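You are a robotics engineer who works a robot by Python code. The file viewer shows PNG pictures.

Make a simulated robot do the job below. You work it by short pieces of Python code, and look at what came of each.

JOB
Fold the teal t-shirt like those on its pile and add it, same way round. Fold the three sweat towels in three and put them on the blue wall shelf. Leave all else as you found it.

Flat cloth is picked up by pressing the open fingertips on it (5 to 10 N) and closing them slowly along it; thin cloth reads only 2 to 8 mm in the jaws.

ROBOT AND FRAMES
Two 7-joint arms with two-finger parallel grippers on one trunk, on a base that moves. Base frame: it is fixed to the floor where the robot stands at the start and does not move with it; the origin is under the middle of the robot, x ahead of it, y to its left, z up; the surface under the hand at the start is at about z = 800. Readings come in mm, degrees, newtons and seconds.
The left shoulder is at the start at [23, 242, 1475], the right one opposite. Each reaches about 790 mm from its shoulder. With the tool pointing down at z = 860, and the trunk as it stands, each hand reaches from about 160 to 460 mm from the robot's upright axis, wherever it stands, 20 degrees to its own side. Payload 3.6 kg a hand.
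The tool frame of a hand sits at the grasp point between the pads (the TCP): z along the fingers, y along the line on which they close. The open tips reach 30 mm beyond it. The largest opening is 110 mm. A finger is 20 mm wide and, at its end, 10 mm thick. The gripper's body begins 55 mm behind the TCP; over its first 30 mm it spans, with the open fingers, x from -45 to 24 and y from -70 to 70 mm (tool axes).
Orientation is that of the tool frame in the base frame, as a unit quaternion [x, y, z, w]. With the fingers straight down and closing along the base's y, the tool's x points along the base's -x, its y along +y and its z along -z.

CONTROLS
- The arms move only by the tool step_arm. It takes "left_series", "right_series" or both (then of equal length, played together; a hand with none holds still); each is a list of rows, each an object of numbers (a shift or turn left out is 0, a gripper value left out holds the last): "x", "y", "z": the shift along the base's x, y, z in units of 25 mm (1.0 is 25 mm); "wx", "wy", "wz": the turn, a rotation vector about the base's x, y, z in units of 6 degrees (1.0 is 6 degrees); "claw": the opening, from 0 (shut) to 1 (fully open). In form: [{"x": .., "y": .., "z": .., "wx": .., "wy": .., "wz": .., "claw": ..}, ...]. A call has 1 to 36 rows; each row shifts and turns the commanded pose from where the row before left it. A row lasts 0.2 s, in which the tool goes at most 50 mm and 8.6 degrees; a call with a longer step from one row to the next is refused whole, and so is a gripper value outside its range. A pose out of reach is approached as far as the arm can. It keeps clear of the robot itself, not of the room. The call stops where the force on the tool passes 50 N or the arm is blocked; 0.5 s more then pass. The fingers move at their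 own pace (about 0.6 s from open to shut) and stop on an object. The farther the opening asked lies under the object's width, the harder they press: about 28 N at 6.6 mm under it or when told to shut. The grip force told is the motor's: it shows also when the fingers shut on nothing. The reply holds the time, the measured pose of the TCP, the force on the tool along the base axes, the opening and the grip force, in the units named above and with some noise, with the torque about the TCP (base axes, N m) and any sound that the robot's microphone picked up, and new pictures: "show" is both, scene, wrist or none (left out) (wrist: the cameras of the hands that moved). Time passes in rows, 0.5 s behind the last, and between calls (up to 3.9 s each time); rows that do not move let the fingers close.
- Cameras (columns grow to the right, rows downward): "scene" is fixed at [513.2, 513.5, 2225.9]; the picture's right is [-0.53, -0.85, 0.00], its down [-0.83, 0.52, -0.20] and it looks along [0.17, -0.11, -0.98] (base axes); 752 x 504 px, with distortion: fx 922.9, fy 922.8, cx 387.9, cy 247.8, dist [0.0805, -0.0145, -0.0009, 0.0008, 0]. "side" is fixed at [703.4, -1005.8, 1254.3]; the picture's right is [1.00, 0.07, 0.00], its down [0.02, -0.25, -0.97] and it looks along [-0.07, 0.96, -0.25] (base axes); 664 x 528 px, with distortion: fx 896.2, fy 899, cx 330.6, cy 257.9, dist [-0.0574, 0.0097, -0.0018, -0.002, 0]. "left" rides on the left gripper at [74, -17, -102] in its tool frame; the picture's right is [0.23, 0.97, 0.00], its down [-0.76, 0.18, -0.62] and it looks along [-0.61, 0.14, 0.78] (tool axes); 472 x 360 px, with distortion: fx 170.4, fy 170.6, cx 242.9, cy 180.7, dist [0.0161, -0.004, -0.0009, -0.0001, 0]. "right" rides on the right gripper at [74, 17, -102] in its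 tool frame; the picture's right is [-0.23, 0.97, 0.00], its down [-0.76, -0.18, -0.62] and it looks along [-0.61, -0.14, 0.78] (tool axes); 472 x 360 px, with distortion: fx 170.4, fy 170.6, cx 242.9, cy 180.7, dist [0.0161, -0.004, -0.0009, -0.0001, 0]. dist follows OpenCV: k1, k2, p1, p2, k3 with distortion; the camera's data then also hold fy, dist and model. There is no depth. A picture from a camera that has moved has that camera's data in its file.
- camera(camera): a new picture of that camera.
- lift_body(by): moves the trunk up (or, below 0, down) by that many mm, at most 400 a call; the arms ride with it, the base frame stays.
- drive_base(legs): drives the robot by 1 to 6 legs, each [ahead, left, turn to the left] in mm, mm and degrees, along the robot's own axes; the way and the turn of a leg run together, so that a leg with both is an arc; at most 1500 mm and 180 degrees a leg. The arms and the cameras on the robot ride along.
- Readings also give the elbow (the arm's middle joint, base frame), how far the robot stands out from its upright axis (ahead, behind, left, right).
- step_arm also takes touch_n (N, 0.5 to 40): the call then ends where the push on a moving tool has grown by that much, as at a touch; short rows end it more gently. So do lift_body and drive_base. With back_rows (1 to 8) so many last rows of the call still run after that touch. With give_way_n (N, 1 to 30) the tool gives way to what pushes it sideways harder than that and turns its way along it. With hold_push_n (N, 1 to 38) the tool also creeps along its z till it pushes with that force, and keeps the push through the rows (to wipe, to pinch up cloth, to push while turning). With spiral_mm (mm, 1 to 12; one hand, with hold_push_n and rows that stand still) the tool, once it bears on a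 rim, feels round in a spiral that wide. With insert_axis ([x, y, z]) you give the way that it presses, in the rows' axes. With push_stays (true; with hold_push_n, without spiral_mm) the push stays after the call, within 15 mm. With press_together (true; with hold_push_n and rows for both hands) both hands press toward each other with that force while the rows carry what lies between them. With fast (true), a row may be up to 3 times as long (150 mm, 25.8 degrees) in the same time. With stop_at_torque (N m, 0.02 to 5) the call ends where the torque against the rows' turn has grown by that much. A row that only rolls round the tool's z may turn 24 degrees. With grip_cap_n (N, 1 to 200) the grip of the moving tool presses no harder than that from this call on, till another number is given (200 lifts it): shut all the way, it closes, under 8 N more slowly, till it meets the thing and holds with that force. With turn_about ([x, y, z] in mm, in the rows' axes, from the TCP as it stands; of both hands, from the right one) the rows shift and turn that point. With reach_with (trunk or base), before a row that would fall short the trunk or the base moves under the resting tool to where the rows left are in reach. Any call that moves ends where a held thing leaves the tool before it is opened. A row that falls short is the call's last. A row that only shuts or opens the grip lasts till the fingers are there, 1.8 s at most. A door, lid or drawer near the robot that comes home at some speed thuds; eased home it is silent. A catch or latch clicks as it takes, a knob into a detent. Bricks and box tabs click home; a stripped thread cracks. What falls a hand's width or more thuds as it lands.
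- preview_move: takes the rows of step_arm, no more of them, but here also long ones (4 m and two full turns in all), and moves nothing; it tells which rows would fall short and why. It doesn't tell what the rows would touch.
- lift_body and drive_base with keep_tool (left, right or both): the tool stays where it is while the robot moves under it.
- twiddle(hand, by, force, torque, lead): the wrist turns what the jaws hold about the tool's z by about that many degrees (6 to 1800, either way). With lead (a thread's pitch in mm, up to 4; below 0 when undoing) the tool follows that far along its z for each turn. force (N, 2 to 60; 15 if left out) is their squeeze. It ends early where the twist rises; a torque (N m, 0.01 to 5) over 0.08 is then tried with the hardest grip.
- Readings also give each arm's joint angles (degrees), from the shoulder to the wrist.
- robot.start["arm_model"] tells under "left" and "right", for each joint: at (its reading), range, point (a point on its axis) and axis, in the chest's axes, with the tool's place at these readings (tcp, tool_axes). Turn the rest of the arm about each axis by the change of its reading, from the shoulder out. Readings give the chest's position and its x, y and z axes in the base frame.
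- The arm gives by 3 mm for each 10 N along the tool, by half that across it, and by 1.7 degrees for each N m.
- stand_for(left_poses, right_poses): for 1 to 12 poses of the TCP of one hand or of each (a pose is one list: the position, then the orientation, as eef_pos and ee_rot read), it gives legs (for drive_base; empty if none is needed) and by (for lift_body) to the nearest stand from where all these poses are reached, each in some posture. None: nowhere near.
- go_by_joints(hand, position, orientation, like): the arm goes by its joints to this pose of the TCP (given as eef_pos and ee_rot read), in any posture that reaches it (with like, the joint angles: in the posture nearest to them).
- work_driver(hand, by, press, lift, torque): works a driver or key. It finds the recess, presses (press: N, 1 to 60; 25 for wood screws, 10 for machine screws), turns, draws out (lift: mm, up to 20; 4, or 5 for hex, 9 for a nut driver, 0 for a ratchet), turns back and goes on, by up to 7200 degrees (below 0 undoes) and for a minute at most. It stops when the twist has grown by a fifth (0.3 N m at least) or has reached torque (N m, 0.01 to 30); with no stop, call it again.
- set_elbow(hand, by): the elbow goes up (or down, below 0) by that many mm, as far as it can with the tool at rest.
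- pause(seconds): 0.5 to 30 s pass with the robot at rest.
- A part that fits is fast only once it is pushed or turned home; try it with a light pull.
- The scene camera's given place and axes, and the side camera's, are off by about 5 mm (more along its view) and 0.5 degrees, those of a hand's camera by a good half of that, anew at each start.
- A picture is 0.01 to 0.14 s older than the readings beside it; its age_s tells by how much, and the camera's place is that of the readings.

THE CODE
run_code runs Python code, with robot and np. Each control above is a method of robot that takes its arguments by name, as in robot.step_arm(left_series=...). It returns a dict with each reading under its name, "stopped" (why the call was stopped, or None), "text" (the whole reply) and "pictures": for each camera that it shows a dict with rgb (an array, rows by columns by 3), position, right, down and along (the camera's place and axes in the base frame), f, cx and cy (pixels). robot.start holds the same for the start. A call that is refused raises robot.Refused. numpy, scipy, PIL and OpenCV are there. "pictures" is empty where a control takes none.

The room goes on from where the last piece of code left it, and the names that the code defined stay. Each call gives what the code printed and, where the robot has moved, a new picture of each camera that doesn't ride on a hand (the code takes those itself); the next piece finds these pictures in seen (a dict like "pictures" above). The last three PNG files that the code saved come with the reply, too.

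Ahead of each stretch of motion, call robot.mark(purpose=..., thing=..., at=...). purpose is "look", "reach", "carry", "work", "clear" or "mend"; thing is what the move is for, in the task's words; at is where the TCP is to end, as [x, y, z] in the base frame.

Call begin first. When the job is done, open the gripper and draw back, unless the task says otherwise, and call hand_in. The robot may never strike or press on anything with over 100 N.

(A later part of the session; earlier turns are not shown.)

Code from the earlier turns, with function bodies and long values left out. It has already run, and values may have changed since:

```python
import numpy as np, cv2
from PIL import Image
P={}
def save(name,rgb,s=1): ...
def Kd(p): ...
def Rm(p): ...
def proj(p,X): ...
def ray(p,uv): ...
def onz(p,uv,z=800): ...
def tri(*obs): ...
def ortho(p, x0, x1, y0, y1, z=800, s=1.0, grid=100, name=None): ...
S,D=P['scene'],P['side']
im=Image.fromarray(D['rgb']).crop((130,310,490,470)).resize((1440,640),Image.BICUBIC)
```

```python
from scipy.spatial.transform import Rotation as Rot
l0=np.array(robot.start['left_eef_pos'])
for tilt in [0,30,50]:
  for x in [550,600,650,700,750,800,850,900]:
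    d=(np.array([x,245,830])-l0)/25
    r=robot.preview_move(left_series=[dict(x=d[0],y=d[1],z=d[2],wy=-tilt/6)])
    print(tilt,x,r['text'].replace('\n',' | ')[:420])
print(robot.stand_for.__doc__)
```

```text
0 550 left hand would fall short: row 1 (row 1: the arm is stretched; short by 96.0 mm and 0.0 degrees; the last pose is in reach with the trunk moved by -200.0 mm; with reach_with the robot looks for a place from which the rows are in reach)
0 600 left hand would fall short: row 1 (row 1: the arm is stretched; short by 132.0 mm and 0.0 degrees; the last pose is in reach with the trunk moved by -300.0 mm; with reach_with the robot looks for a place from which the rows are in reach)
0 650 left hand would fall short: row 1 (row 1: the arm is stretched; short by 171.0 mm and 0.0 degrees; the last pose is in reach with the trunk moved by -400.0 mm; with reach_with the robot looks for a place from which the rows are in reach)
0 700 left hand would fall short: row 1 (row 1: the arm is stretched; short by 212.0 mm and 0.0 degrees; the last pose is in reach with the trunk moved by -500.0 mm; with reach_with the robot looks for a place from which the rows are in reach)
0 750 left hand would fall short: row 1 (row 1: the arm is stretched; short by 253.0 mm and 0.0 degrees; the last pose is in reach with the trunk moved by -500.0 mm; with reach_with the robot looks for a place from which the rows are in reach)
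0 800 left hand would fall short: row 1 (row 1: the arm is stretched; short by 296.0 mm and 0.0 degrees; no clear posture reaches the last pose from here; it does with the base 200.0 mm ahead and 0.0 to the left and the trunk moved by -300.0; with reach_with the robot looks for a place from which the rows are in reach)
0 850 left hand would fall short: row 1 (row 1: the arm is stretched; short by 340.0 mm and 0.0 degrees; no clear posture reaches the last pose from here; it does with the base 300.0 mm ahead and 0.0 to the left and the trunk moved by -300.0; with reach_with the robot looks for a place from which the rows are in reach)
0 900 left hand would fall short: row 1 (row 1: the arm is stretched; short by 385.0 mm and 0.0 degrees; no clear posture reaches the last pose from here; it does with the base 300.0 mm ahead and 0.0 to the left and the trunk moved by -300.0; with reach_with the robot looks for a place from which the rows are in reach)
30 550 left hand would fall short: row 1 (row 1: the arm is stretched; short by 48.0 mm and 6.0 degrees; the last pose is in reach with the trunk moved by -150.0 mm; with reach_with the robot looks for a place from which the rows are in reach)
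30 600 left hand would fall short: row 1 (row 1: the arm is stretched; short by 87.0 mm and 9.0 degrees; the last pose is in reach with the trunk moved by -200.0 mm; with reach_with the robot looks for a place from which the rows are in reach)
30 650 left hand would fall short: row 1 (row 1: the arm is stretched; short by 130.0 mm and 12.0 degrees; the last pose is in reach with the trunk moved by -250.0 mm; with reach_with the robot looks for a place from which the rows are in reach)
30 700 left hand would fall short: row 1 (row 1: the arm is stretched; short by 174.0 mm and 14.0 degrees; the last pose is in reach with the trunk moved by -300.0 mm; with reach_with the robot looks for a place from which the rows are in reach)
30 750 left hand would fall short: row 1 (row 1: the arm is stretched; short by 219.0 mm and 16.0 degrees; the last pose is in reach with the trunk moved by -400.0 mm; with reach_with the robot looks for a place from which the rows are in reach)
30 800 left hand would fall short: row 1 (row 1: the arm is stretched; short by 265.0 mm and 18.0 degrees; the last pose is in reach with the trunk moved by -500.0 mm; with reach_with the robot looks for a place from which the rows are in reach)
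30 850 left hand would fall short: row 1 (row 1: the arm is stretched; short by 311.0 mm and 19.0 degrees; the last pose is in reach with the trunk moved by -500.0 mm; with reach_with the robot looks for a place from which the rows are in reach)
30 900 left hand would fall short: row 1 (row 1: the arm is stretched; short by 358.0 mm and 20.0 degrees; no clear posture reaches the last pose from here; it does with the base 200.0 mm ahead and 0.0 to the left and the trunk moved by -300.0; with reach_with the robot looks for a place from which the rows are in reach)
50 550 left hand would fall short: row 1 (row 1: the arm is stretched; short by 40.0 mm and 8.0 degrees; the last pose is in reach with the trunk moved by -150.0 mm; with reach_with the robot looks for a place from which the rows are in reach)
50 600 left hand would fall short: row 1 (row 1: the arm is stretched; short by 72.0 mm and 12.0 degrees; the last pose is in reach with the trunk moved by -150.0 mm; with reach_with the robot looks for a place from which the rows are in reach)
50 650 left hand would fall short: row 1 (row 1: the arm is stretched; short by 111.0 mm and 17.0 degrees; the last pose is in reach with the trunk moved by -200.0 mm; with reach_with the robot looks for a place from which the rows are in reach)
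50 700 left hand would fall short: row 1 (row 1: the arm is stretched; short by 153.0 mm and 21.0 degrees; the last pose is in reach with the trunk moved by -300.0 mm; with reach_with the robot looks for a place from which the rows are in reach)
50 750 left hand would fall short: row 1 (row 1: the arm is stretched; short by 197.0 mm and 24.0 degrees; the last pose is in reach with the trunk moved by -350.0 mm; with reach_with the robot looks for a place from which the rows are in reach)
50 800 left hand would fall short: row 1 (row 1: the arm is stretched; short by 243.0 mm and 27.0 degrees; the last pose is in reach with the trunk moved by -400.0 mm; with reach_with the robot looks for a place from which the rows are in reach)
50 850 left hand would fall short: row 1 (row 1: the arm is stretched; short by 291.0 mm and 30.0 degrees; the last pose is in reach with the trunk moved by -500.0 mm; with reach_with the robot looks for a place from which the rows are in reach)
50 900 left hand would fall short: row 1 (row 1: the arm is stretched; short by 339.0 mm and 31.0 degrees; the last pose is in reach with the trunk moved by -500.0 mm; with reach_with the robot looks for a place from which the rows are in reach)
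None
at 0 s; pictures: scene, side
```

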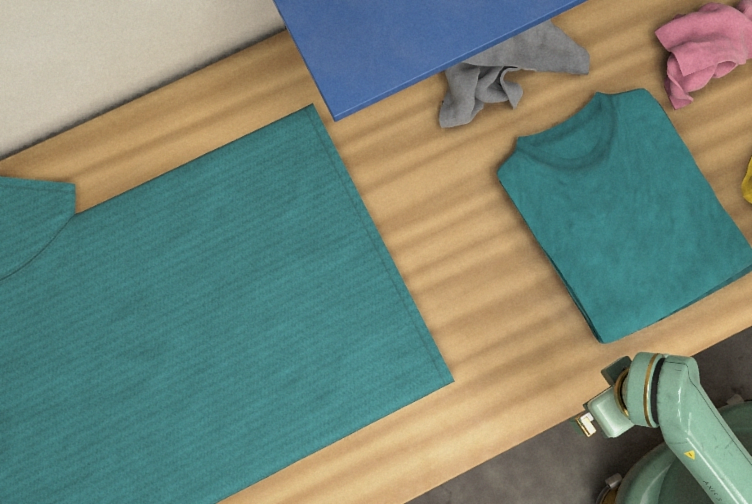

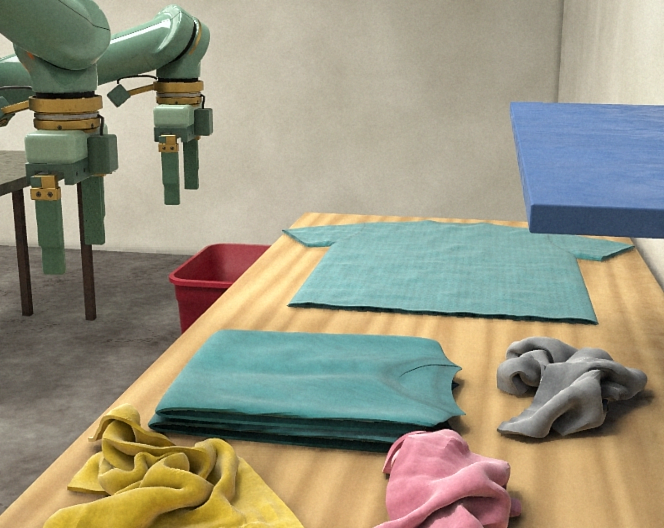

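```python
TH=np.radians(5.6)
RT=Rot.from_euler('z',-TH)       # table frame (u,v,z) -> base frame
def B(p): return RT.apply(np.asarray(p,float))
def T(p): return RT.inv().apply(np.asarray(p,float))
def tcam(p):
    q=dict(p)
    for k in ('position','right','down','along'): q[k]=T(p[k])
    return q
def cam(c): return tcam(robot.camera(camera=c)['pictures'][c])
last=dict(robot.start)
def upd(r,quiet=False):
    for k,v in r.items():
        if k!='pictures': last[k]=v
    if not quiet: status(r)
    return r
def status(r=None):
    r=r or last
    s=f"t={last['t']} stop={r.get('stopped')} "
    for h in ('left','right'):
        R_=RT.inv()*Rot.from_quat(last[h+'_ee_rot']); M=R_.as_matrix()
        s+=f"\n {h}: p={T(last[h+'_eef_pos']).round(1)} z={M[:,2].round(2)} y={M[:,1].round(2)} F={T(last[h+'_wrist_force']).round(1)} w={last[h+'_grip_width']} g={last[h+'_gripper_force']} elb={T(last[h+'_elbow']).round()} q={np.round(last[h+'_joint angles']).astype(int).tolist()}"
    b=last['robot x, y, heading']; bt=T([b[0],b[1],0])
    s+=f"\n base u,v,h={bt[0]:.0f},{bt[1]:.0f},{b[2]+np.degrees(TH):.1f} chest={T(last['chest position']).round()} cz={T(last['chest axes'][2]).round(2)} travel={last['trunk travel left (down, up)']} out={last['stands out']}"
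    for k in r:
        if 'sound' in k or 'heard' in k: s+=f"\n {k}: {r[k]}"
    print(s)
def leg_to(u,v,h,frm=None):
    b=frm or last['robot x, y, heading']; tgt=B([u,v,0]); phi=h-np.degrees(TH)-b[2]
    d=Rot.from_euler('z',-b[2]-phi/2,degrees=True).apply([tgt[0]-b[0],tgt[1]-b[1],0])
    a=np.radians(phi)/2; k=a/np.sin(a) if abs(a)>1e-6 else 1
    return [float(d[0]*k),float(d[1]*k),float(phi)]
def drive(u,v,h=0,**kw):
    return upd(robot.drive_base(legs=[leg_to(u,v,h)],**kw))
robot.mark(purpose='reach',thing='teal t-shirt',at=B([500,930,1040]).tolist())
r=drive(120,700,0)
print(r['text'])
save('left.png',cam('left')['rgb'],2)
save('side.png',cam('side')['rgb'],2)
```

```text
t=4.3 stop=None 
 left: p=[ 523.9  955.3 1041.9] z=[ 0.01 -0.   -1.  ] y=[ 0.  1. -0.] F=[-0.1 -0.3  0.5] w=109.9 g=0.2 elb=[ 240.  925. 1179.] q=[14, -6, 6, 94, 43, -134, 43]
 right: p=[ 499.7  567.6 1047.7] z=[-0.01 -0.   -1.  ] y=[ 0.  1. -0.] F=[0.3 0.  0.3] w=109.9 g=0.0 elb=[ 405.  332. 1374.] q=[72, 31, -110, 97, -132, 76, -128]
 base u,v,h=114,712,0.2 chest=[ 120.  709. 1475.] cz=[ 0.01 -0.    1.  ] travel=[-588.0, 175.0] out=[460.0, 300.0, 320.0, 450.0]
t: 4.3
left_eef_pos: [614.6, 899.6, 1041.9]
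left_ee_rot: [0.05, 0.999, -0.001, 0.003]
left_wrist_force: [-0.1, -0.3, 0.5]
left_ft_torque: [0.03, -0.02, 0.01]
left_grip_width: 109.9
left_gripper_force: 0.2
left_joint angles: [13.9, -5.7, 6.4, 93.6, 42.9, -134.4, 42.8]
left_elbow: [329.0, 896.9, 1179.2]
right_eef_pos: [552.7, 516.1, 1047.7]
right_ee_rot: [0.05, 0.999, 0.0, -0.005]
right_wrist_force: [0.3, 0.0, 0.3]
right_ft_torque: [-0.02, 0.04, 0.0]
right_grip_width: 109.9
right_gripper_force: 0.0
right_joint angles: [71.6, 31.0, -109.6, 96.6, -132.2, 75.6, -127.7]
right_elbow: [435.1, 291.0, 1373.8]
trunk travel left (down, up): [-588.0, 175.0]
robot x, y, heading: [183.3, 697.7, -5.4]
stands out: [460.0, 300.0, 320.0, 450.0]
chest position: [189.0, 693.9, 1474.6]
chest axes: [[0.9954, -0.0952, -0.0087], [0.0952, 0.9955, 0.0007], [0.0086, -0.0015, 1.0]]
at 4 s; pictures: scene, side, left.png, side.png
```

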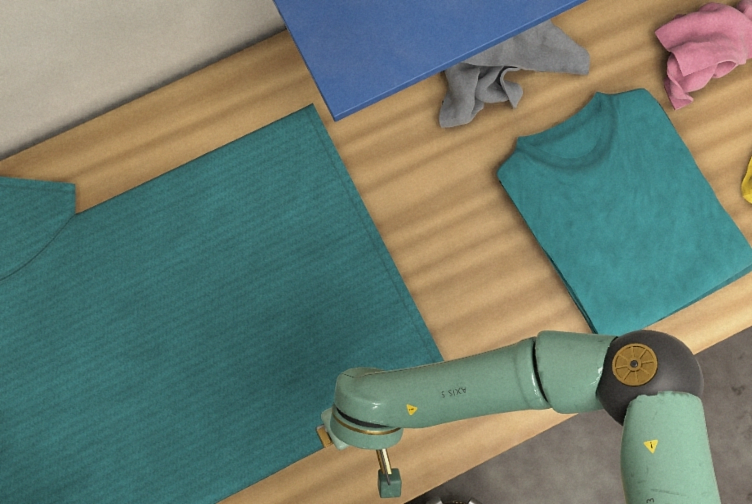

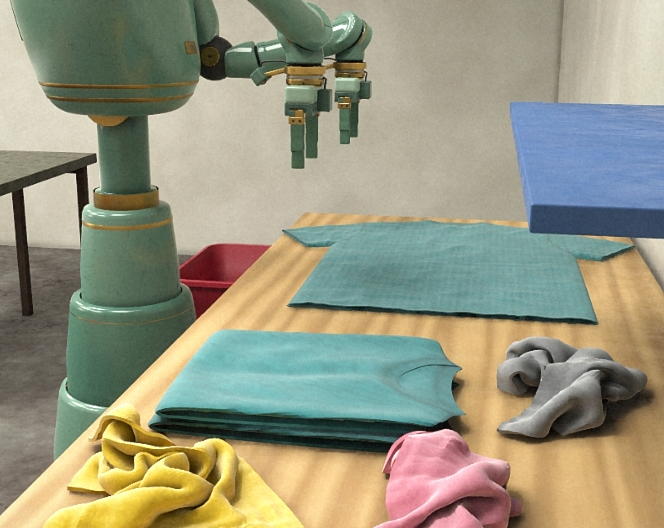

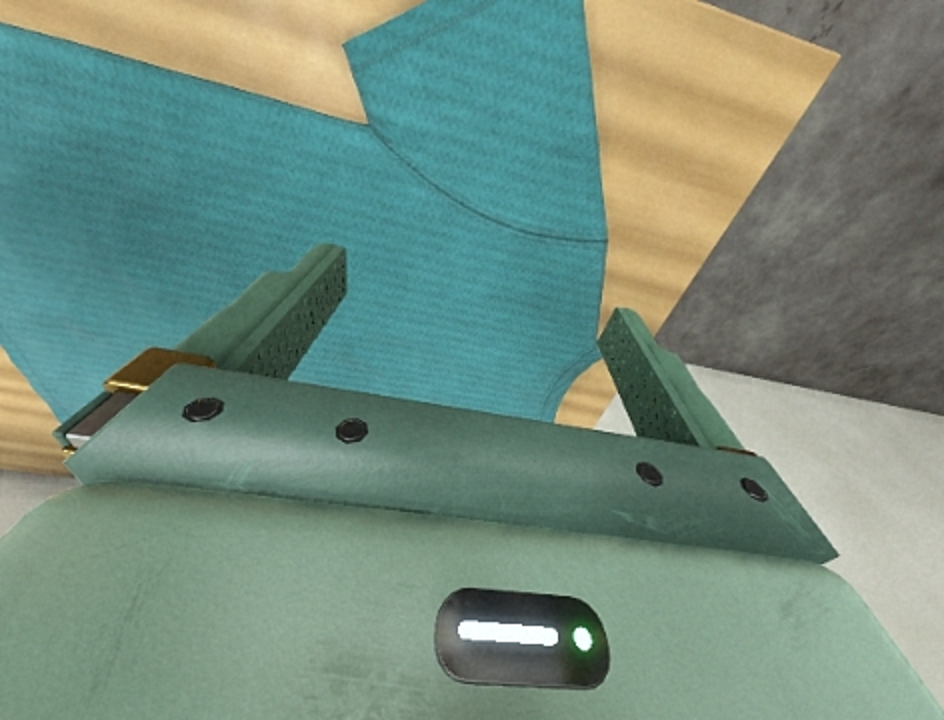

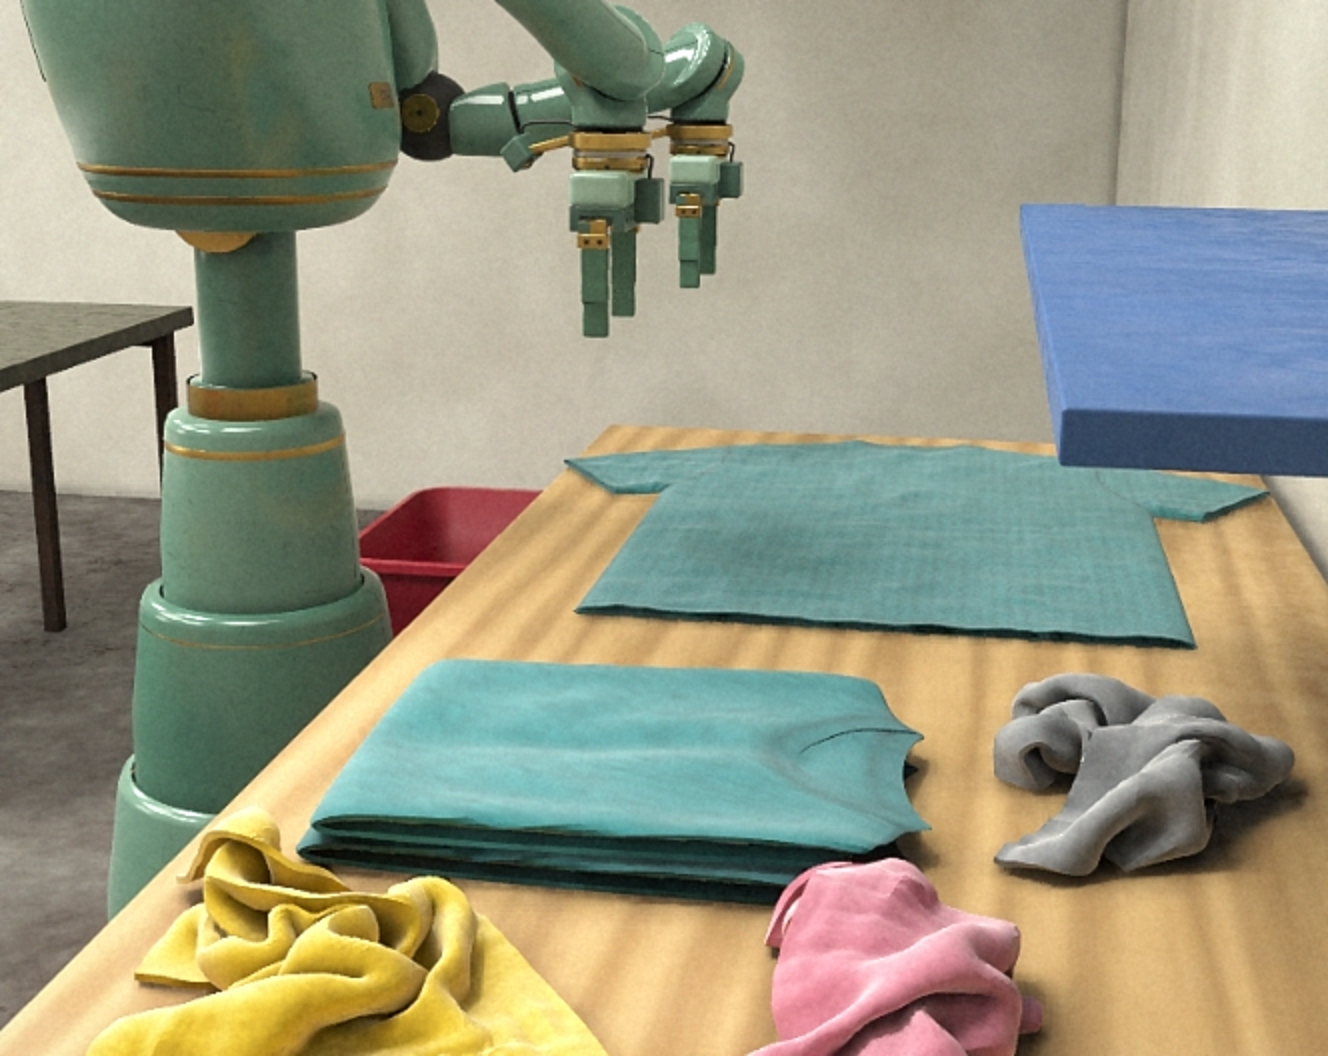

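```python
S=cam('scene');D=cam('side');L=cam('left');Rr=cam('right')
def onv(p,uv,v):
    o,d=ray(p,uv); return (o+d*(v-o[1])/d[1]).round()
for n,uv in dict(chestfront=(200,60),chestfront2=(196,90),chestlow=(180,110),bottom=(130,115),hinge=(108,105),col1=(150,150),col2=(178,260),col3=(195,315),back=(20,30)).items(): print(n,onv(D,uv,712))
a=ortho(L,300,900,350,1300,z=805,s=1.2,grid=50,name='o1.png')
b=ortho(Rr,300,900,0,950,z=805,s=1.2,grid=50,name='o2.png')
c=ortho(tcam(P['scene']),300,1200,-200,1200,z=805,s=1.1,grid=50,name='o3.png')
```

```text
chestfront [ 264.  712. 1186.]
chestfront2 [ 254.  712. 1131.]
chestlow [ 221.  712. 1093.]
bottom [ 120.  712. 1082.]
hinge [  76.  712. 1101.]
col1 [ 157.  712. 1016.]
col2 [204. 712. 798.]
col3 [235. 712. 685.]
back [ -97.  712. 1242.]
at 4 s; pictures: o1.png, o2.png, o3.png
```

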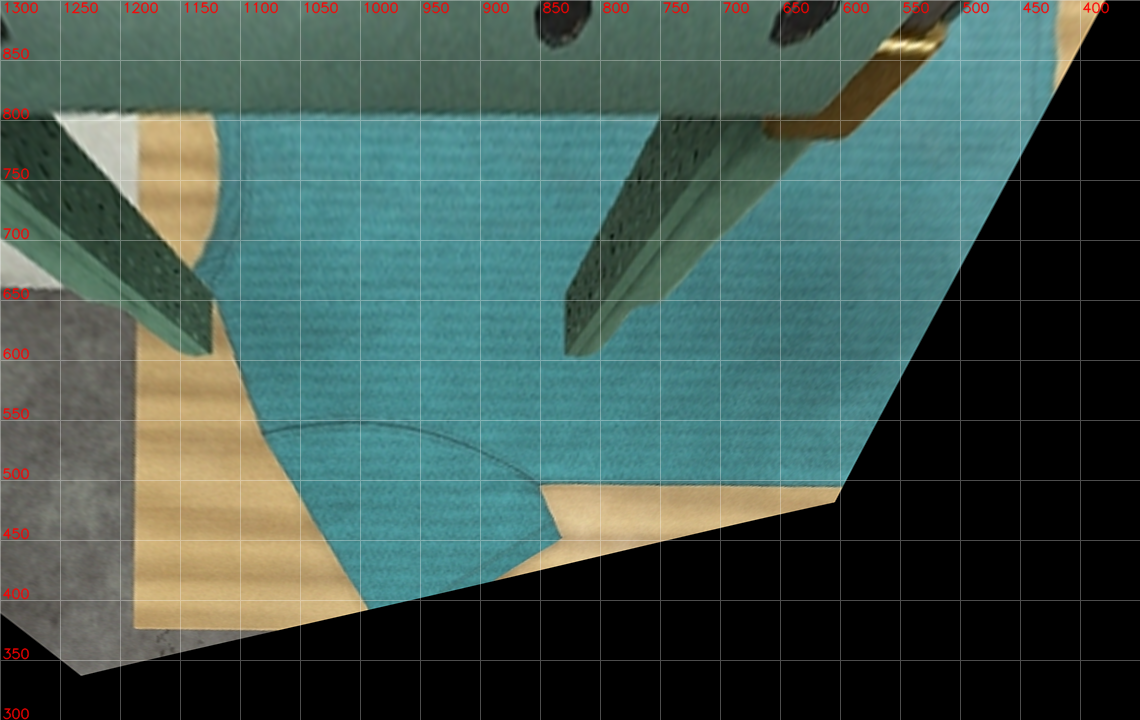

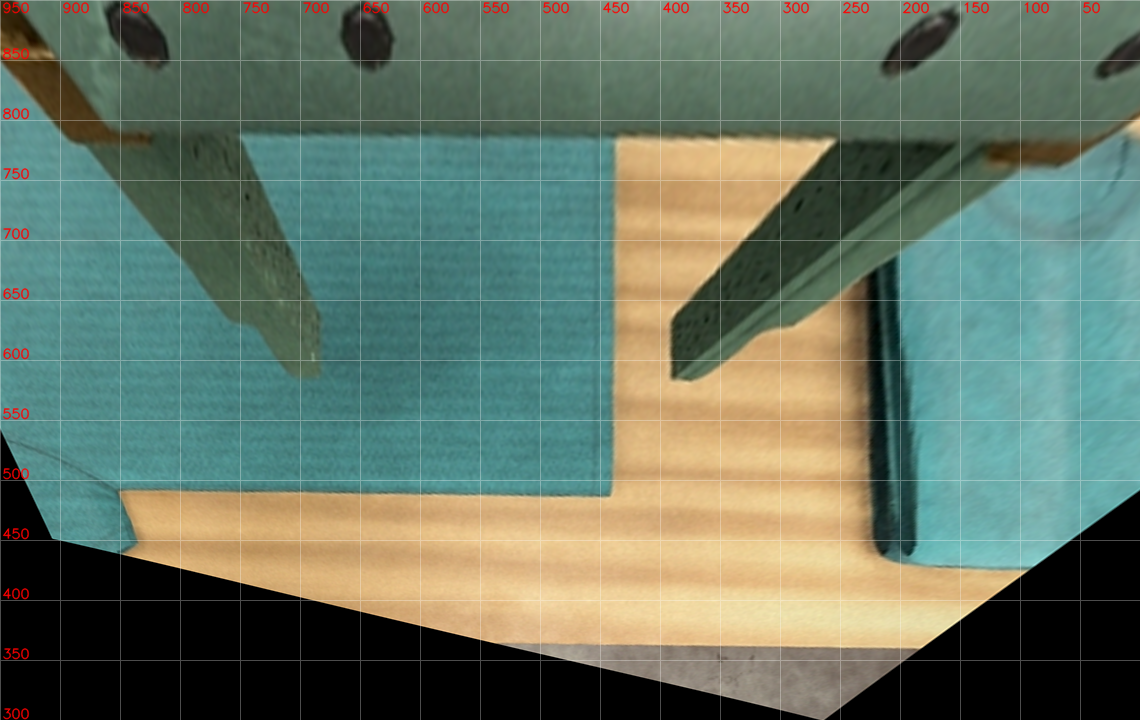

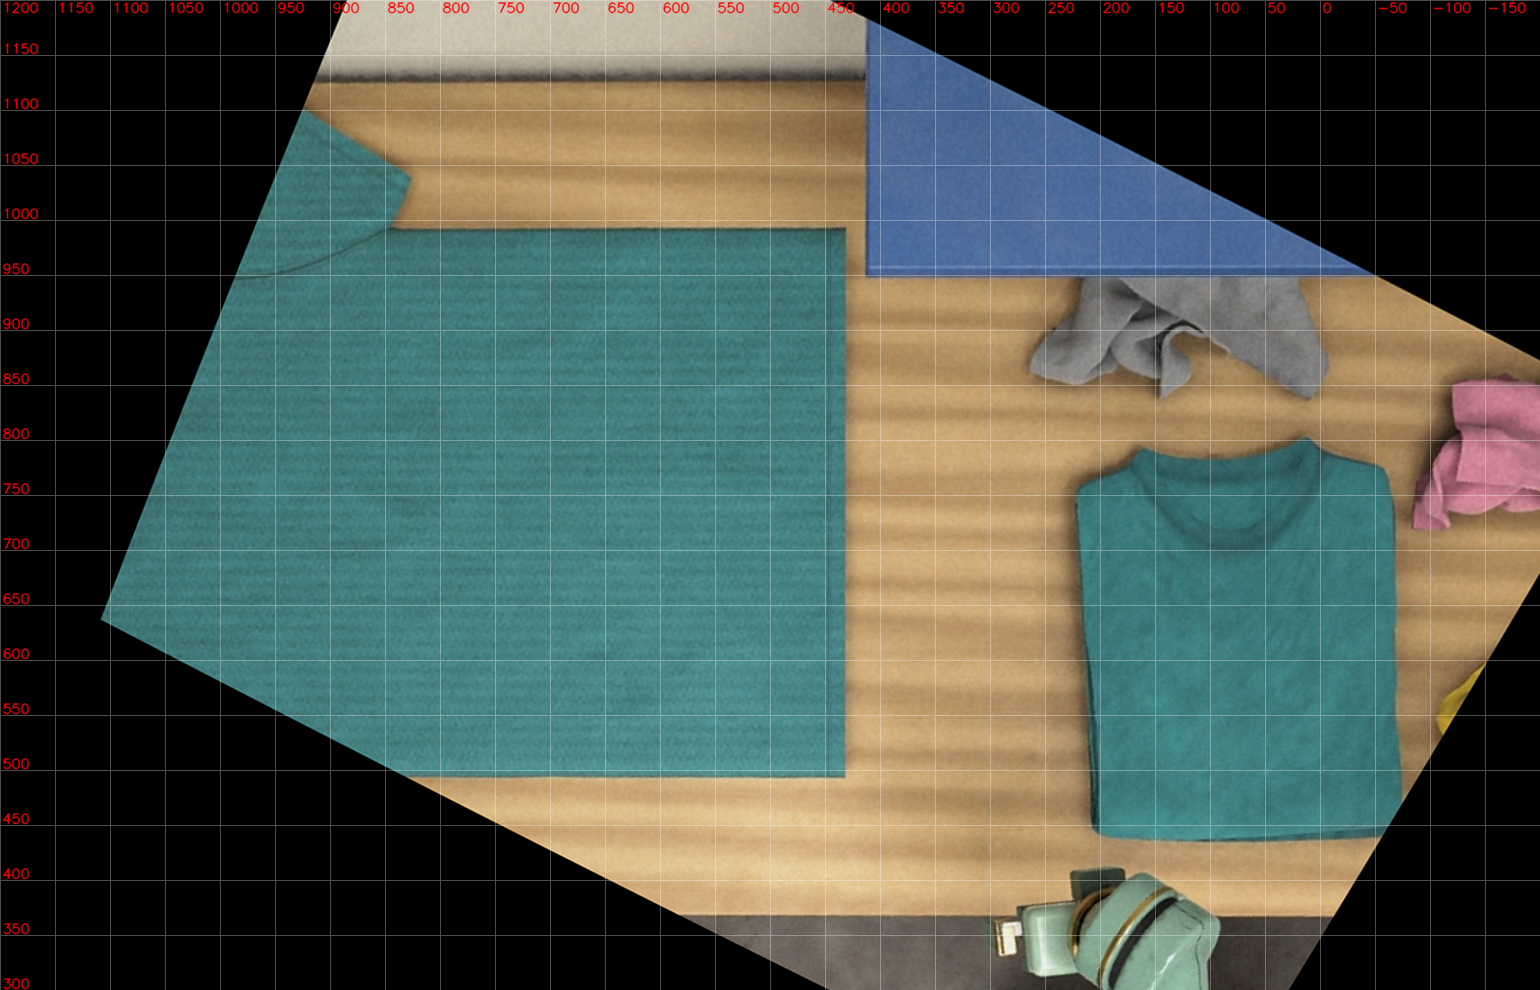

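```python
from scipy.optimize import least_squares
from scipy.spatial.transform import Slerp
from scipy.interpolate import PchipInterpolator
AM=robot.start['arm_model']
R0=Rot.from_quat([0,1,0,0])
def ori(yaw=0,tilt=0,tdir=0):
    # yaw about z; tilt: fingers swing from straight down toward the heading tdir (deg, table frame)
    a=np.radians(tdir); ax=np.array([np.sin(a),-np.cos(a),0])
    return Rot.from_rotvec(ax*np.radians(tilt))*Rot.from_euler('z',yaw,degrees=True)*R0
def pos(h): return T(last[h+'_eef_pos'])
def rot(h): return RT.inv()*Rot.from_quat(last[h+'_ee_rot'])
def fk(h,q,full=False):
    m=AM[h]; Rm_=np.eye(3); t=np.zeros(3); pts=[]
    for i in range(7):
        p=np.array(m['point'][i]); a=np.array(m['axis'][i]); a=a/np.linalg.norm(a)
        pts.append(Rm_@p+t)
        Ri=Rot.from_rotvec(a*np.radians(q[i]-m['at'][i])).as_matrix()
        t=Rm_@(p-Ri@p)+t; Rm_=Rm_@Ri
    P_=Rm_@np.array(m['tcp'])+t; M=Rm_@np.array(m['tool_axes']).T
    return (P_,M,pts) if full else (P_,M)
def chest(): 
    return T(last['chest position']), RT.inv().as_matrix()@np.array(last['chest axes']).T
def ik(h,p,R_,q0,ch=None,wq=0.02):
    c,C=ch or chest(); pc=C.T@(np.array(p)-c); Mc=C.T@R_.as_matrix()
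    rg=np.array(AM[h]['range']); q0=np.clip(q0,rg[:,0]+1,rg[:,1]-1)
    def f(q):
        P_,M=fk(h,q); return np.r_[P_-pc,200*Rot.from_matrix(M@Mc.T).as_rotvec(),wq*(q-q0)]
    s=least_squares(f,q0,bounds=(rg[:,0],rg[:,1]))
    e=f(s.x); el=C@fk(h,s.x,True)[2][3]+c
    return s.x.round(),round(float(np.linalg.norm(e[:6])),1),el.round()
def rows_from(h,poses,start=None):
    # poses: list of (p,R,claw or None), one for each row, table frame
    p0,r0=start or (pos(h),rot(h)); out=[]
    for p,r,c in poses:
        d=B(np.array(p,float)-p0)/25; w=B((r*r0.inv()).as_rotvec(degrees=True))/6
        row=dict(x=float(d[0]),y=float(d[1]),z=float(d[2]),wx=float(w[0]),wy=float(w[1]),wz=float(w[2]))
        if c is not None: row['claw']=float(np.clip(c,0,1))
        out.append(row); p0=np.array(p,float); r0=r
    return out
def plan(paths,speed=40,rate=7.5,nmin=1,ease=True):
    # paths: {hand:[(p,R or None,opening mm or None),...]} with equal counts; gives row poses
    W={}
    for h,w in paths.items():
        ps=[pos(h)];rs=[rot(h)];cs=[last[h+'_grip_width']];has=False
        for k in w:
            k=tuple(k)+(None,)*(3-len(k))
            ps.append(ps[-1] if k[0] is None else np.array(k[0],float)); rs.append(rs[-1] if k[1] is None else k[1])
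            cs.append(cs[-1] if k[2] is None else k[2]); has|=k[2] is not None
        W[h]=(np.array(ps),Rot.concatenate(rs),np.array(cs,float),has)
    n=len(next(iter(W.values()))[0])
    dur=[max(max(np.linalg.norm(W[h][0][i+1]-W[h][0][i])/speed,np.degrees((W[h][1][i+1]*W[h][1][i].inv()).magnitude())/rate) for h in W)+1e-3 for i in range(n-1)]
    tt=np.r_[0,np.cumsum(dur)]; N=max(nmin,int(np.ceil(tt[-1]+(1 if ease else 0))))
    while True:
        wts=np.ones(N)
        if ease and N>=4: wts[0]=wts[-1]=.5
        ts=np.minimum(np.cumsum(wts)/wts.sum()*tt[-1],tt[-1]); out={};ok=True
        for h,(ps,rs,cs,has) in W.items():
            pp=PchipInterpolator(tt,ps)(ts) if n>2 else ps[0]+np.outer(ts/tt[-1],ps[1]-ps[0])
            rr=Slerp(tt,rs)(ts); cc=np.interp(ts,tt,cs)/110
            out[h]=rows_from(h,[(pp[i],rr[i],cc[i] if has else None) for i in range(N)])
            for r in out[h]:
                if np.linalg.norm([r['x'],r['y'],r['z']])>1.98 or np.linalg.norm([r['wx'],r['wy'],r['wz']])>1.42: ok=False
        if ok: return out
        N+=1
def merge(rows,k):
    out=[]
    for i in range(0,len(rows),k):
        g=rows[i:i+k]; R_=Rot.identity()
        for r in g: R_=Rot.from_rotvec([r['wx']*6,r['wy']*6,r['wz']*6],degrees=True)*R_
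        w=R_.as_rotvec(degrees=True)/6
        out.append(dict(x=sum(r['x'] for r in g),y=sum(r['y'] for r in g),z=sum(r['z'] for r in g),wx=w[0],wy=w[1],wz=w[2]))
    return out
def prev(paths,show=True,**kw):
    R_=plan(paths,**kw); N=len(next(iter(R_.values()))); k=int(np.ceil(N/36))
    t=robot.preview_move(**{h+'_series':merge(R_[h],k) for h in R_})['text']
    if show: print(f'preview N={N} k={k}:',t[:700])
    return t
def go(paths,speed=40,rate=7.5,nmin=1,ease=True,check=True,quiet=False,**kw):
    if check:
        t=prev(paths,show=False,speed=speed,rate=rate,nmin=nmin,ease=ease)
        if 'fall short' in t: raise RuntimeError('NOT MOVED: '+t[:900])
    R_=plan(paths,speed,rate,nmin,ease); N=len(next(iter(R_.values())))
    k=int(np.ceil(N/36)); m=int(np.ceil(N/k))
    for i in range(0,N,m):
        r=upd(robot.step_arm(**{h+'_series':R_[h][i:i+m] for h in R_},**kw),True)
        if r['stopped']: break
    if not quiet or r['stopped']: status(r)
    return r
def mark(purpose,thing,at): robot.mark(purpose=purpose,thing=thing,at=[float(x) for x in B(at)])
for h in ('left','right'):
    c,C=chest(); P_,M=fk(h,last[h+'_joint angles']); print(h,C@P_+c,pos(h))
gl=np.array([420,940,850.]); gr=np.array([521,452,850.])
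prev({'left':[(gl,ori(-61),40),(gl+[-215,0,20],),(gl+[-30,0,170],),(gl+[160,0,0],)],'right':[(gr,ori(90),40),(gr+[-215,0,20],),(gr+[-130,0,80],),(gr+[-50,0,0],)]})
c,C=chest()
for dz in (0,-150,-250):
  for q0 in ([72,31,-110,97,-132,76,-128],[40,50,-70,90,-70,110,-20],[14,-6,-6,94,-43,134,-43],[40,50,-70,90,70,-110,20]):
    print(dz,ik('right',gr,ori(90),np.array(q0,float),(c+[0,0,dz],C)))
  for q0 in ([14,-6,6,94,43,-134,43],[40,50,70,90,70,-110,20]):
    print(dz,'L',ik('left',gl,ori(-61),np.array(q0,float),(c+[0,0,dz],C)))
```

```text
left [ 523.69169184  954.62417498 1042.25118522] [ 523.88118341  955.28101922 1041.9       ]
right [ 499.76064349  567.20884434 1048.06066978] [ 499.6996494   567.57092983 1047.7       ]
preview N=37 k=2: left hand would fall short: row 19 (row 19: the arm is stretched; short by 17.0 mm and 0.0 degrees; the last pose is in reach with the trunk moved by -100.0 mm; with reach_with the robot looks for a place from which the rows are in reach)
right hand would fall short: row 4, 5, 6, 7, 8, 9, 10, 11, 14, 15, 16, 17, 18, 19 (row 4: joint 3, 7 at its end (1 is at the shoulder); short by 14.0 mm and 5.0 degrees; another posture of the arm reaches the last pose; with reach_with the robot looks for a place from which the rows are in reach)
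0 (array([  62.,   20., -147.,   63., -139.,   18., -172.]), 48.7, array([ 391.,  375., 1311.]))
0 (array([  35.,   22.,  -70.,   44., -143.,   61.,  100.]), 0.0, array([ 317.,  378., 1231.]))
0 (array([ 34., -18.,  70.,  44., 113.,  62.,  44.]), 0.0, array([ 319.,  540., 1228.]))
0 (array([ 34.,  22., -70.,  44.,  70., -61., -48.]), 0.0, array([ 317.,  378., 1231.]))
0 L (array([  1.,  13., -21.,  73.,  36., -82., -21.]), 0.0, array([ 170., 1009., 1169.]))
0 L (array([ -0.,   9., -15.,  73.,  33., -83., -25.]), 0.0, array([ 164.,  991., 1165.]))
-150 (array([  85.,   32., -147.,   98., -145.,   36., -172.]), 54.0, array([ 411.,  317., 1276.]))
-150 (array([  33.,   39.,  -58.,   87., -160.,   94.,  101.]), 0.0, array([ 292.,  291., 1115.]))
-150 (array([ 20., -23.,  32.,  87., 114., 112.,  25.]), 0.0, array([ 260.,  575., 1056.]))
-150 (array([ 38.,  41., -65.,  87.,  79., -90., -21.]), 0.0, array([ 303.,  284., 1130.]))
-150 L (array([  -5.,   12.,  -12.,  108.,   54., -125.,   -2.]), 0.0, array([ 140., 1009., 1017.]))
-150 L (array([  -4.,   15.,  -15.,  108.,   57., -123.,    1.]), 0.0, array([ 144., 1027., 1021.]))
-250 (array([ 100.,   36., -147.,  114., -143.,   47., -172.]), 70.5, array([ 403.,  298., 1245.]))
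-250 (array([  41.,   46.,  -58.,  102., -158.,  109.,  101.]), 0.0, array([ 305.,  260., 1056.]))
-250 (array([ 22., -22.,  25., 102.,  93., 144.,   4.]), 0.0, array([271., 574., 961.]))
-250 (array([  44.,   47.,  -62.,  102.,   93., -106.,   -9.]), 0.0, array([ 310.,  256., 1067.]))
-250 L (array([   0.,  -19.,   10.,  123.,   53., -164.,   -8.]), 0.0, array([167., 853., 928.]))
-250 L (array([   7.,   31.,  -25.,  123.,   92., -145.,   36.]), 0.0, array([ 196., 1103.,  957.]))
at 4 s; pictures: scene, side
```

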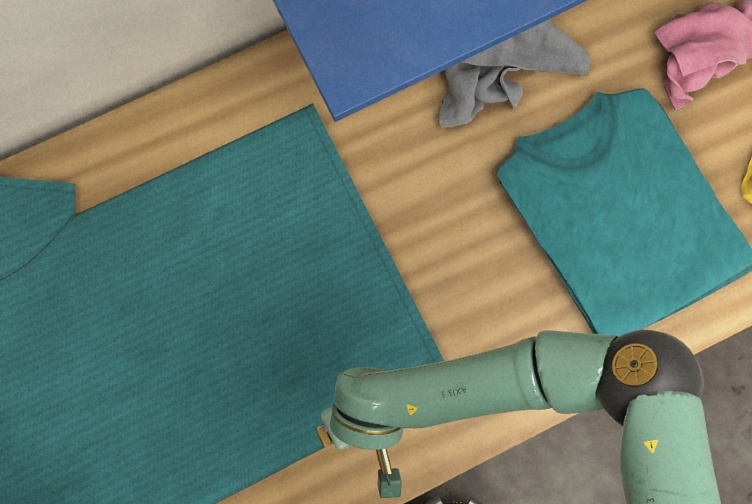

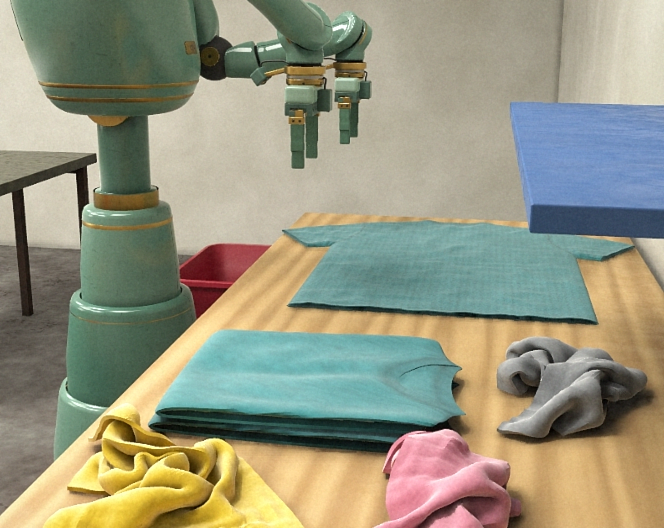

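```python
def quatB(R_): return [float(x) for x in (RT*R_).as_quat()]
def gbj(h,p,R_,like=None):
    kw={} if like is None else dict(like=[float(x) for x in like])
    return upd(robot.go_by_joints(hand=h,position=[float(x) for x in B(p)],orientation=quatB(R_),**kw))
mark('reach','teal t-shirt',[521,452,850])
upd(robot.lift_body(by=-100))
gbj('right',[500,452,905],ori(90),[33,34,-58,75,75,-85,-25])
```

```text
t=6.1 stop=None 
 left: p=[524.1 955.9 942.4] z=[ 0.01 -0.   -1.  ] y=[ 0.  1. -0.] F=[ 0.  -0.2 -0.1] w=109.9 g=0.1 elb=[ 241.  921. 1077.] q=[14, -6, 7, 96, 43, -136, 43]
 right: p=[499.9 568.2 948.5] z=[-0.01 -0.   -1.  ] y=[ 0.  1. -0.] F=[ 0.  -0.2 -0.2] w=109.9 g=0.1 elb=[ 426.  341. 1301.] q=[80, 29, -120, 99, -126, 68, -121]
 base u,v,h=114,712,0.2 chest=[ 128.  710. 1375.] cz=[0.03 0.   1.  ] travel=[-488.0, 275.0] out=[460.0, 300.0, 320.0, 440.0]
t=10.4 stop=None 
 left: p=[524.4 955.9 942. ] z=[ 0.01 -0.   -1.  ] y=[ 0.  1. -0.] F=[-0.3  0.1  0.3] w=109.9 g=0.1 elb=[ 241.  922. 1077.] q=[14, -6, 7, 96, 43, -135, 43]
 right: p=[500.1 451.9 904.7] z=[ 0.  0. -1.] y=[-1. -0. -0.] F=[ 0.2 -0.3  0. ] w=109.9 g=0.1 elb=[ 285.  272. 1172.] q=[32, 43, -59, 95, 77, -94, -18]
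 base u,v,h=114,712,0.2 chest=[ 129.  710. 1375.] cz=[ 0.03 -0.    1.  ] travel=[-488.0, 275.0] out=[460.0, 300.0, 320.0, 520.0]
at 10 s; pictures: scene, side
```

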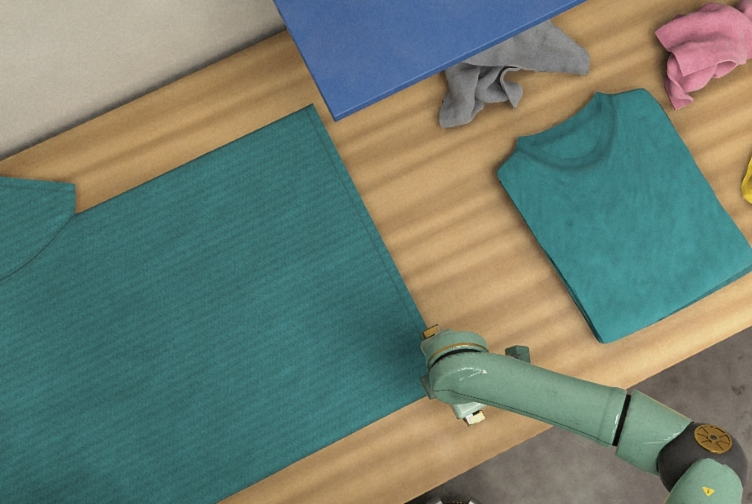

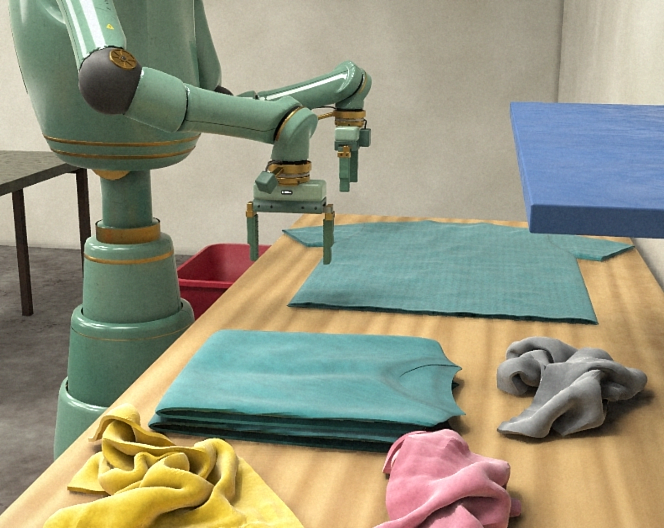

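```python
def tips(h,p=None,R_=None,w=None):
    p=pos(h) if p is None else np.array(p,float); M=(R_ or rot(h)).as_matrix(); w=last[h+'_grip_width'] if w is None else w
    return [np.array([p+M@[a,s*(w/2+b),30] for a,b in ((-10,0),(10,0),(10,10),(-10,10))]) for s in (1,-1)]
def hview(h,c=None,r=110,z=803,s=3,grid=50,mk=True):
    p=cam(h); c=pos(h) if c is None else c
    x0,x1,y0,y1=int(c[0]-r),int(c[0]+r),int(c[1]-r),int(c[1]+r)
    im=ortho(p,x0,x1,y0,y1,z=z,s=s,grid=grid)
    if mk:
        for t in tips(h):
            cv2.polylines(im,[np.array([[(y1-a[1])*s,(x1-a[0])*s] for a in t]).astype(np.int32)],True,(255,0,255),1)
    return im
def both(name,ims):
    H=max(i.shape[0] for i in ims)
    save(name,np.hstack([np.pad(i,((0,H-i.shape[0]),(0,4),(0,0))) for i in ims]))
def raw(h,s=1.6,flip=True,crop=True):
    a=cam(h)['rgb']
    if crop: a=a[:240]
    a=cv2.resize(np.ascontiguousarray(a),None,fx=s,fy=s,interpolation=cv2.INTER_CUBIC)
    return np.ascontiguousarray(a[::-1,::-1]) if flip else a
mark('reach','teal t-shirt',[422,944,835])
go({'left':[([422,944,862],ori(-61),40)],'right':[([519,452,862],ori(90),40)]},speed=30)
both('a.png',[hview('left'),hview('right')])
both('b.png',[raw('left'),raw('right')])
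```

```text
t=12.8 stop=None 
 left: p=[421.2 944.3 861.7] z=[ 0.  0. -1.] y=[0.87 0.49 0.  ] F=[-0.1 -0.4  0.1] w=40.0 g=0.0 elb=[ 143. 1023. 1069.] q=[-4, 15, -15, 102, 49, -112, -7]
 right: p=[519.6 452.5 862.4] z=[-0.01 -0.   -1.  ] y=[-1.    0.    0.01] F=[ 0.  -0.2  0.1] w=40.0 g=0.2 elb=[ 296.  300. 1155.] q=[32, 37, -60, 82, 73, -87, -25]
 base u,v,h=114,712,0.2 chest=[ 129.  710. 1375.] cz=[0.03 0.   1.  ] travel=[-488.0, 275.0] out=[460.0, 300.0, 380.0, 490.0]
at 13 s; pictures: scene, side, a.png, b.png
```

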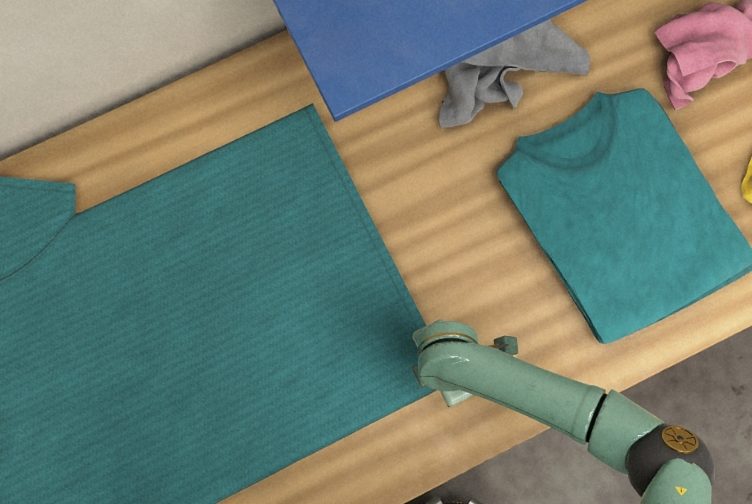

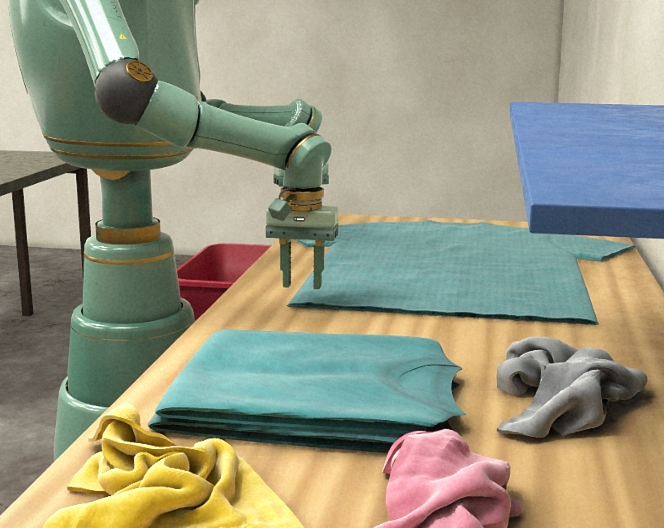

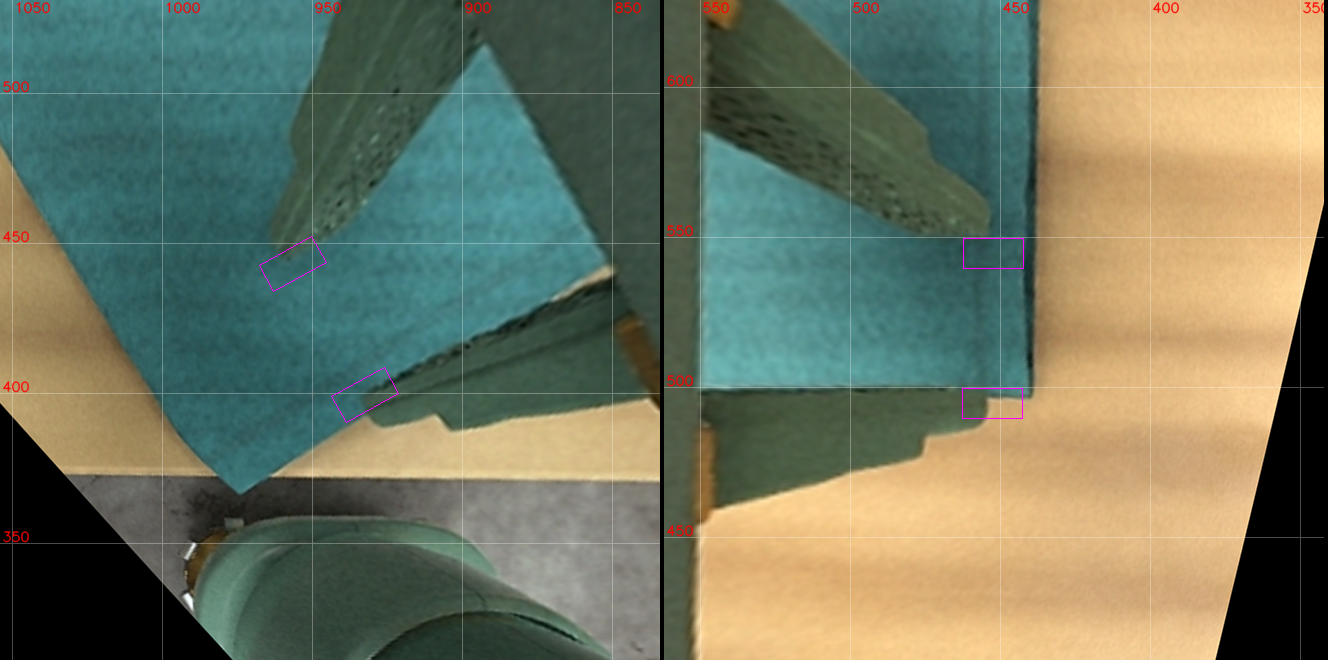

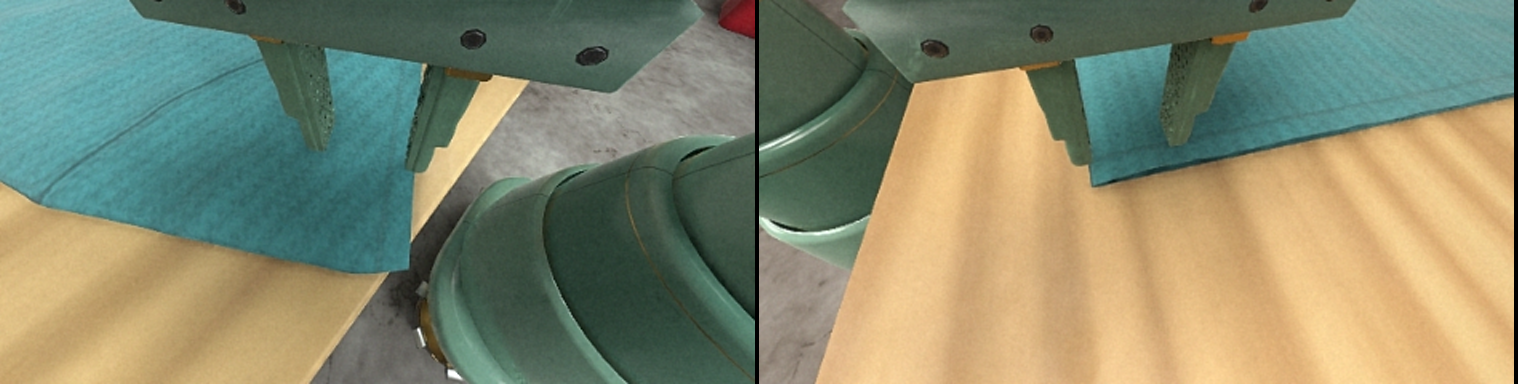

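```python
def pinch(hands,push=7,nstill=6,nclose=8,shift=None,quiet=False):
    ser={}
    for h in hands:
        c0=last[h+'_grip_width']/110
        rows=[dict(claw=float(c0)) for _ in range(nstill)]
        d=B(shift[h])/25/nclose if shift and h in shift else np.zeros(3)
        rows+=[dict(x=float(d[0]),y=float(d[1]),z=float(d[2]),claw=float(c0*(1-(i+1)/nclose))) for i in range(nclose)]
        rows+=[dict(claw=0.0)]*2
        ser[h+'_series']=rows
    return upd(robot.step_arm(**ser,hold_push_n=push),quiet)
go({'left':[([423,944,841],ori(-61))],'right':[([525,454,841],ori(90))]},speed=15,quiet=True)
r=pinch(['left','right'])
print(r['text'][:300])
both('b.png',[raw('left'),raw('right')])
```

```text
t=22.1 stop=None 
 left: p=[423.3 943.9 834.1] z=[ 0. -0. -1.] y=[0.87 0.49 0.  ] F=[1.4 0.3 5.9] w=4.3 g=6.1 elb=[ 149. 1025. 1070.] q=[-3, 15, -17, 96, 46, -104, -10]
 right: p=[525.  453.7 831.8] z=[ 0.01  0.   -1.  ] y=[-1.   -0.01 -0.01] F=[0.3 0.  8.9] w=4.3 g=27.7 elb=[ 298.  318. 1145.] q=[32, 34, -60, 74, 69, -81, -31]
 base u,v,h=114,712,0.2 chest=[ 128.  710. 1375.] cz=[0.03 0.   1.  ] travel=[-488.0, 275.0] out=[460.0, 300.0, 380.0, 470.0]
t: 22.1
left_eef_pos: [513.4, 898.1, 834.1]
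left_ee_rot: [0.548, 0.836, 0.0, 0.001]
left_wrist_force: [1.4, 0.2, 5.9]
left_mean force: [0.7, 0.21, 6.12]
left_ft_torque: [0.03, -0.07, 0.0]
left_grip_width: 4.3
left_gripper_force: 6.1
left_joint angles: [-3.2, 15.1, -17.0, 95.9, 45.7, -104.5, -10.2]
l
at 22 s; pictures: scene, side, b.png
```

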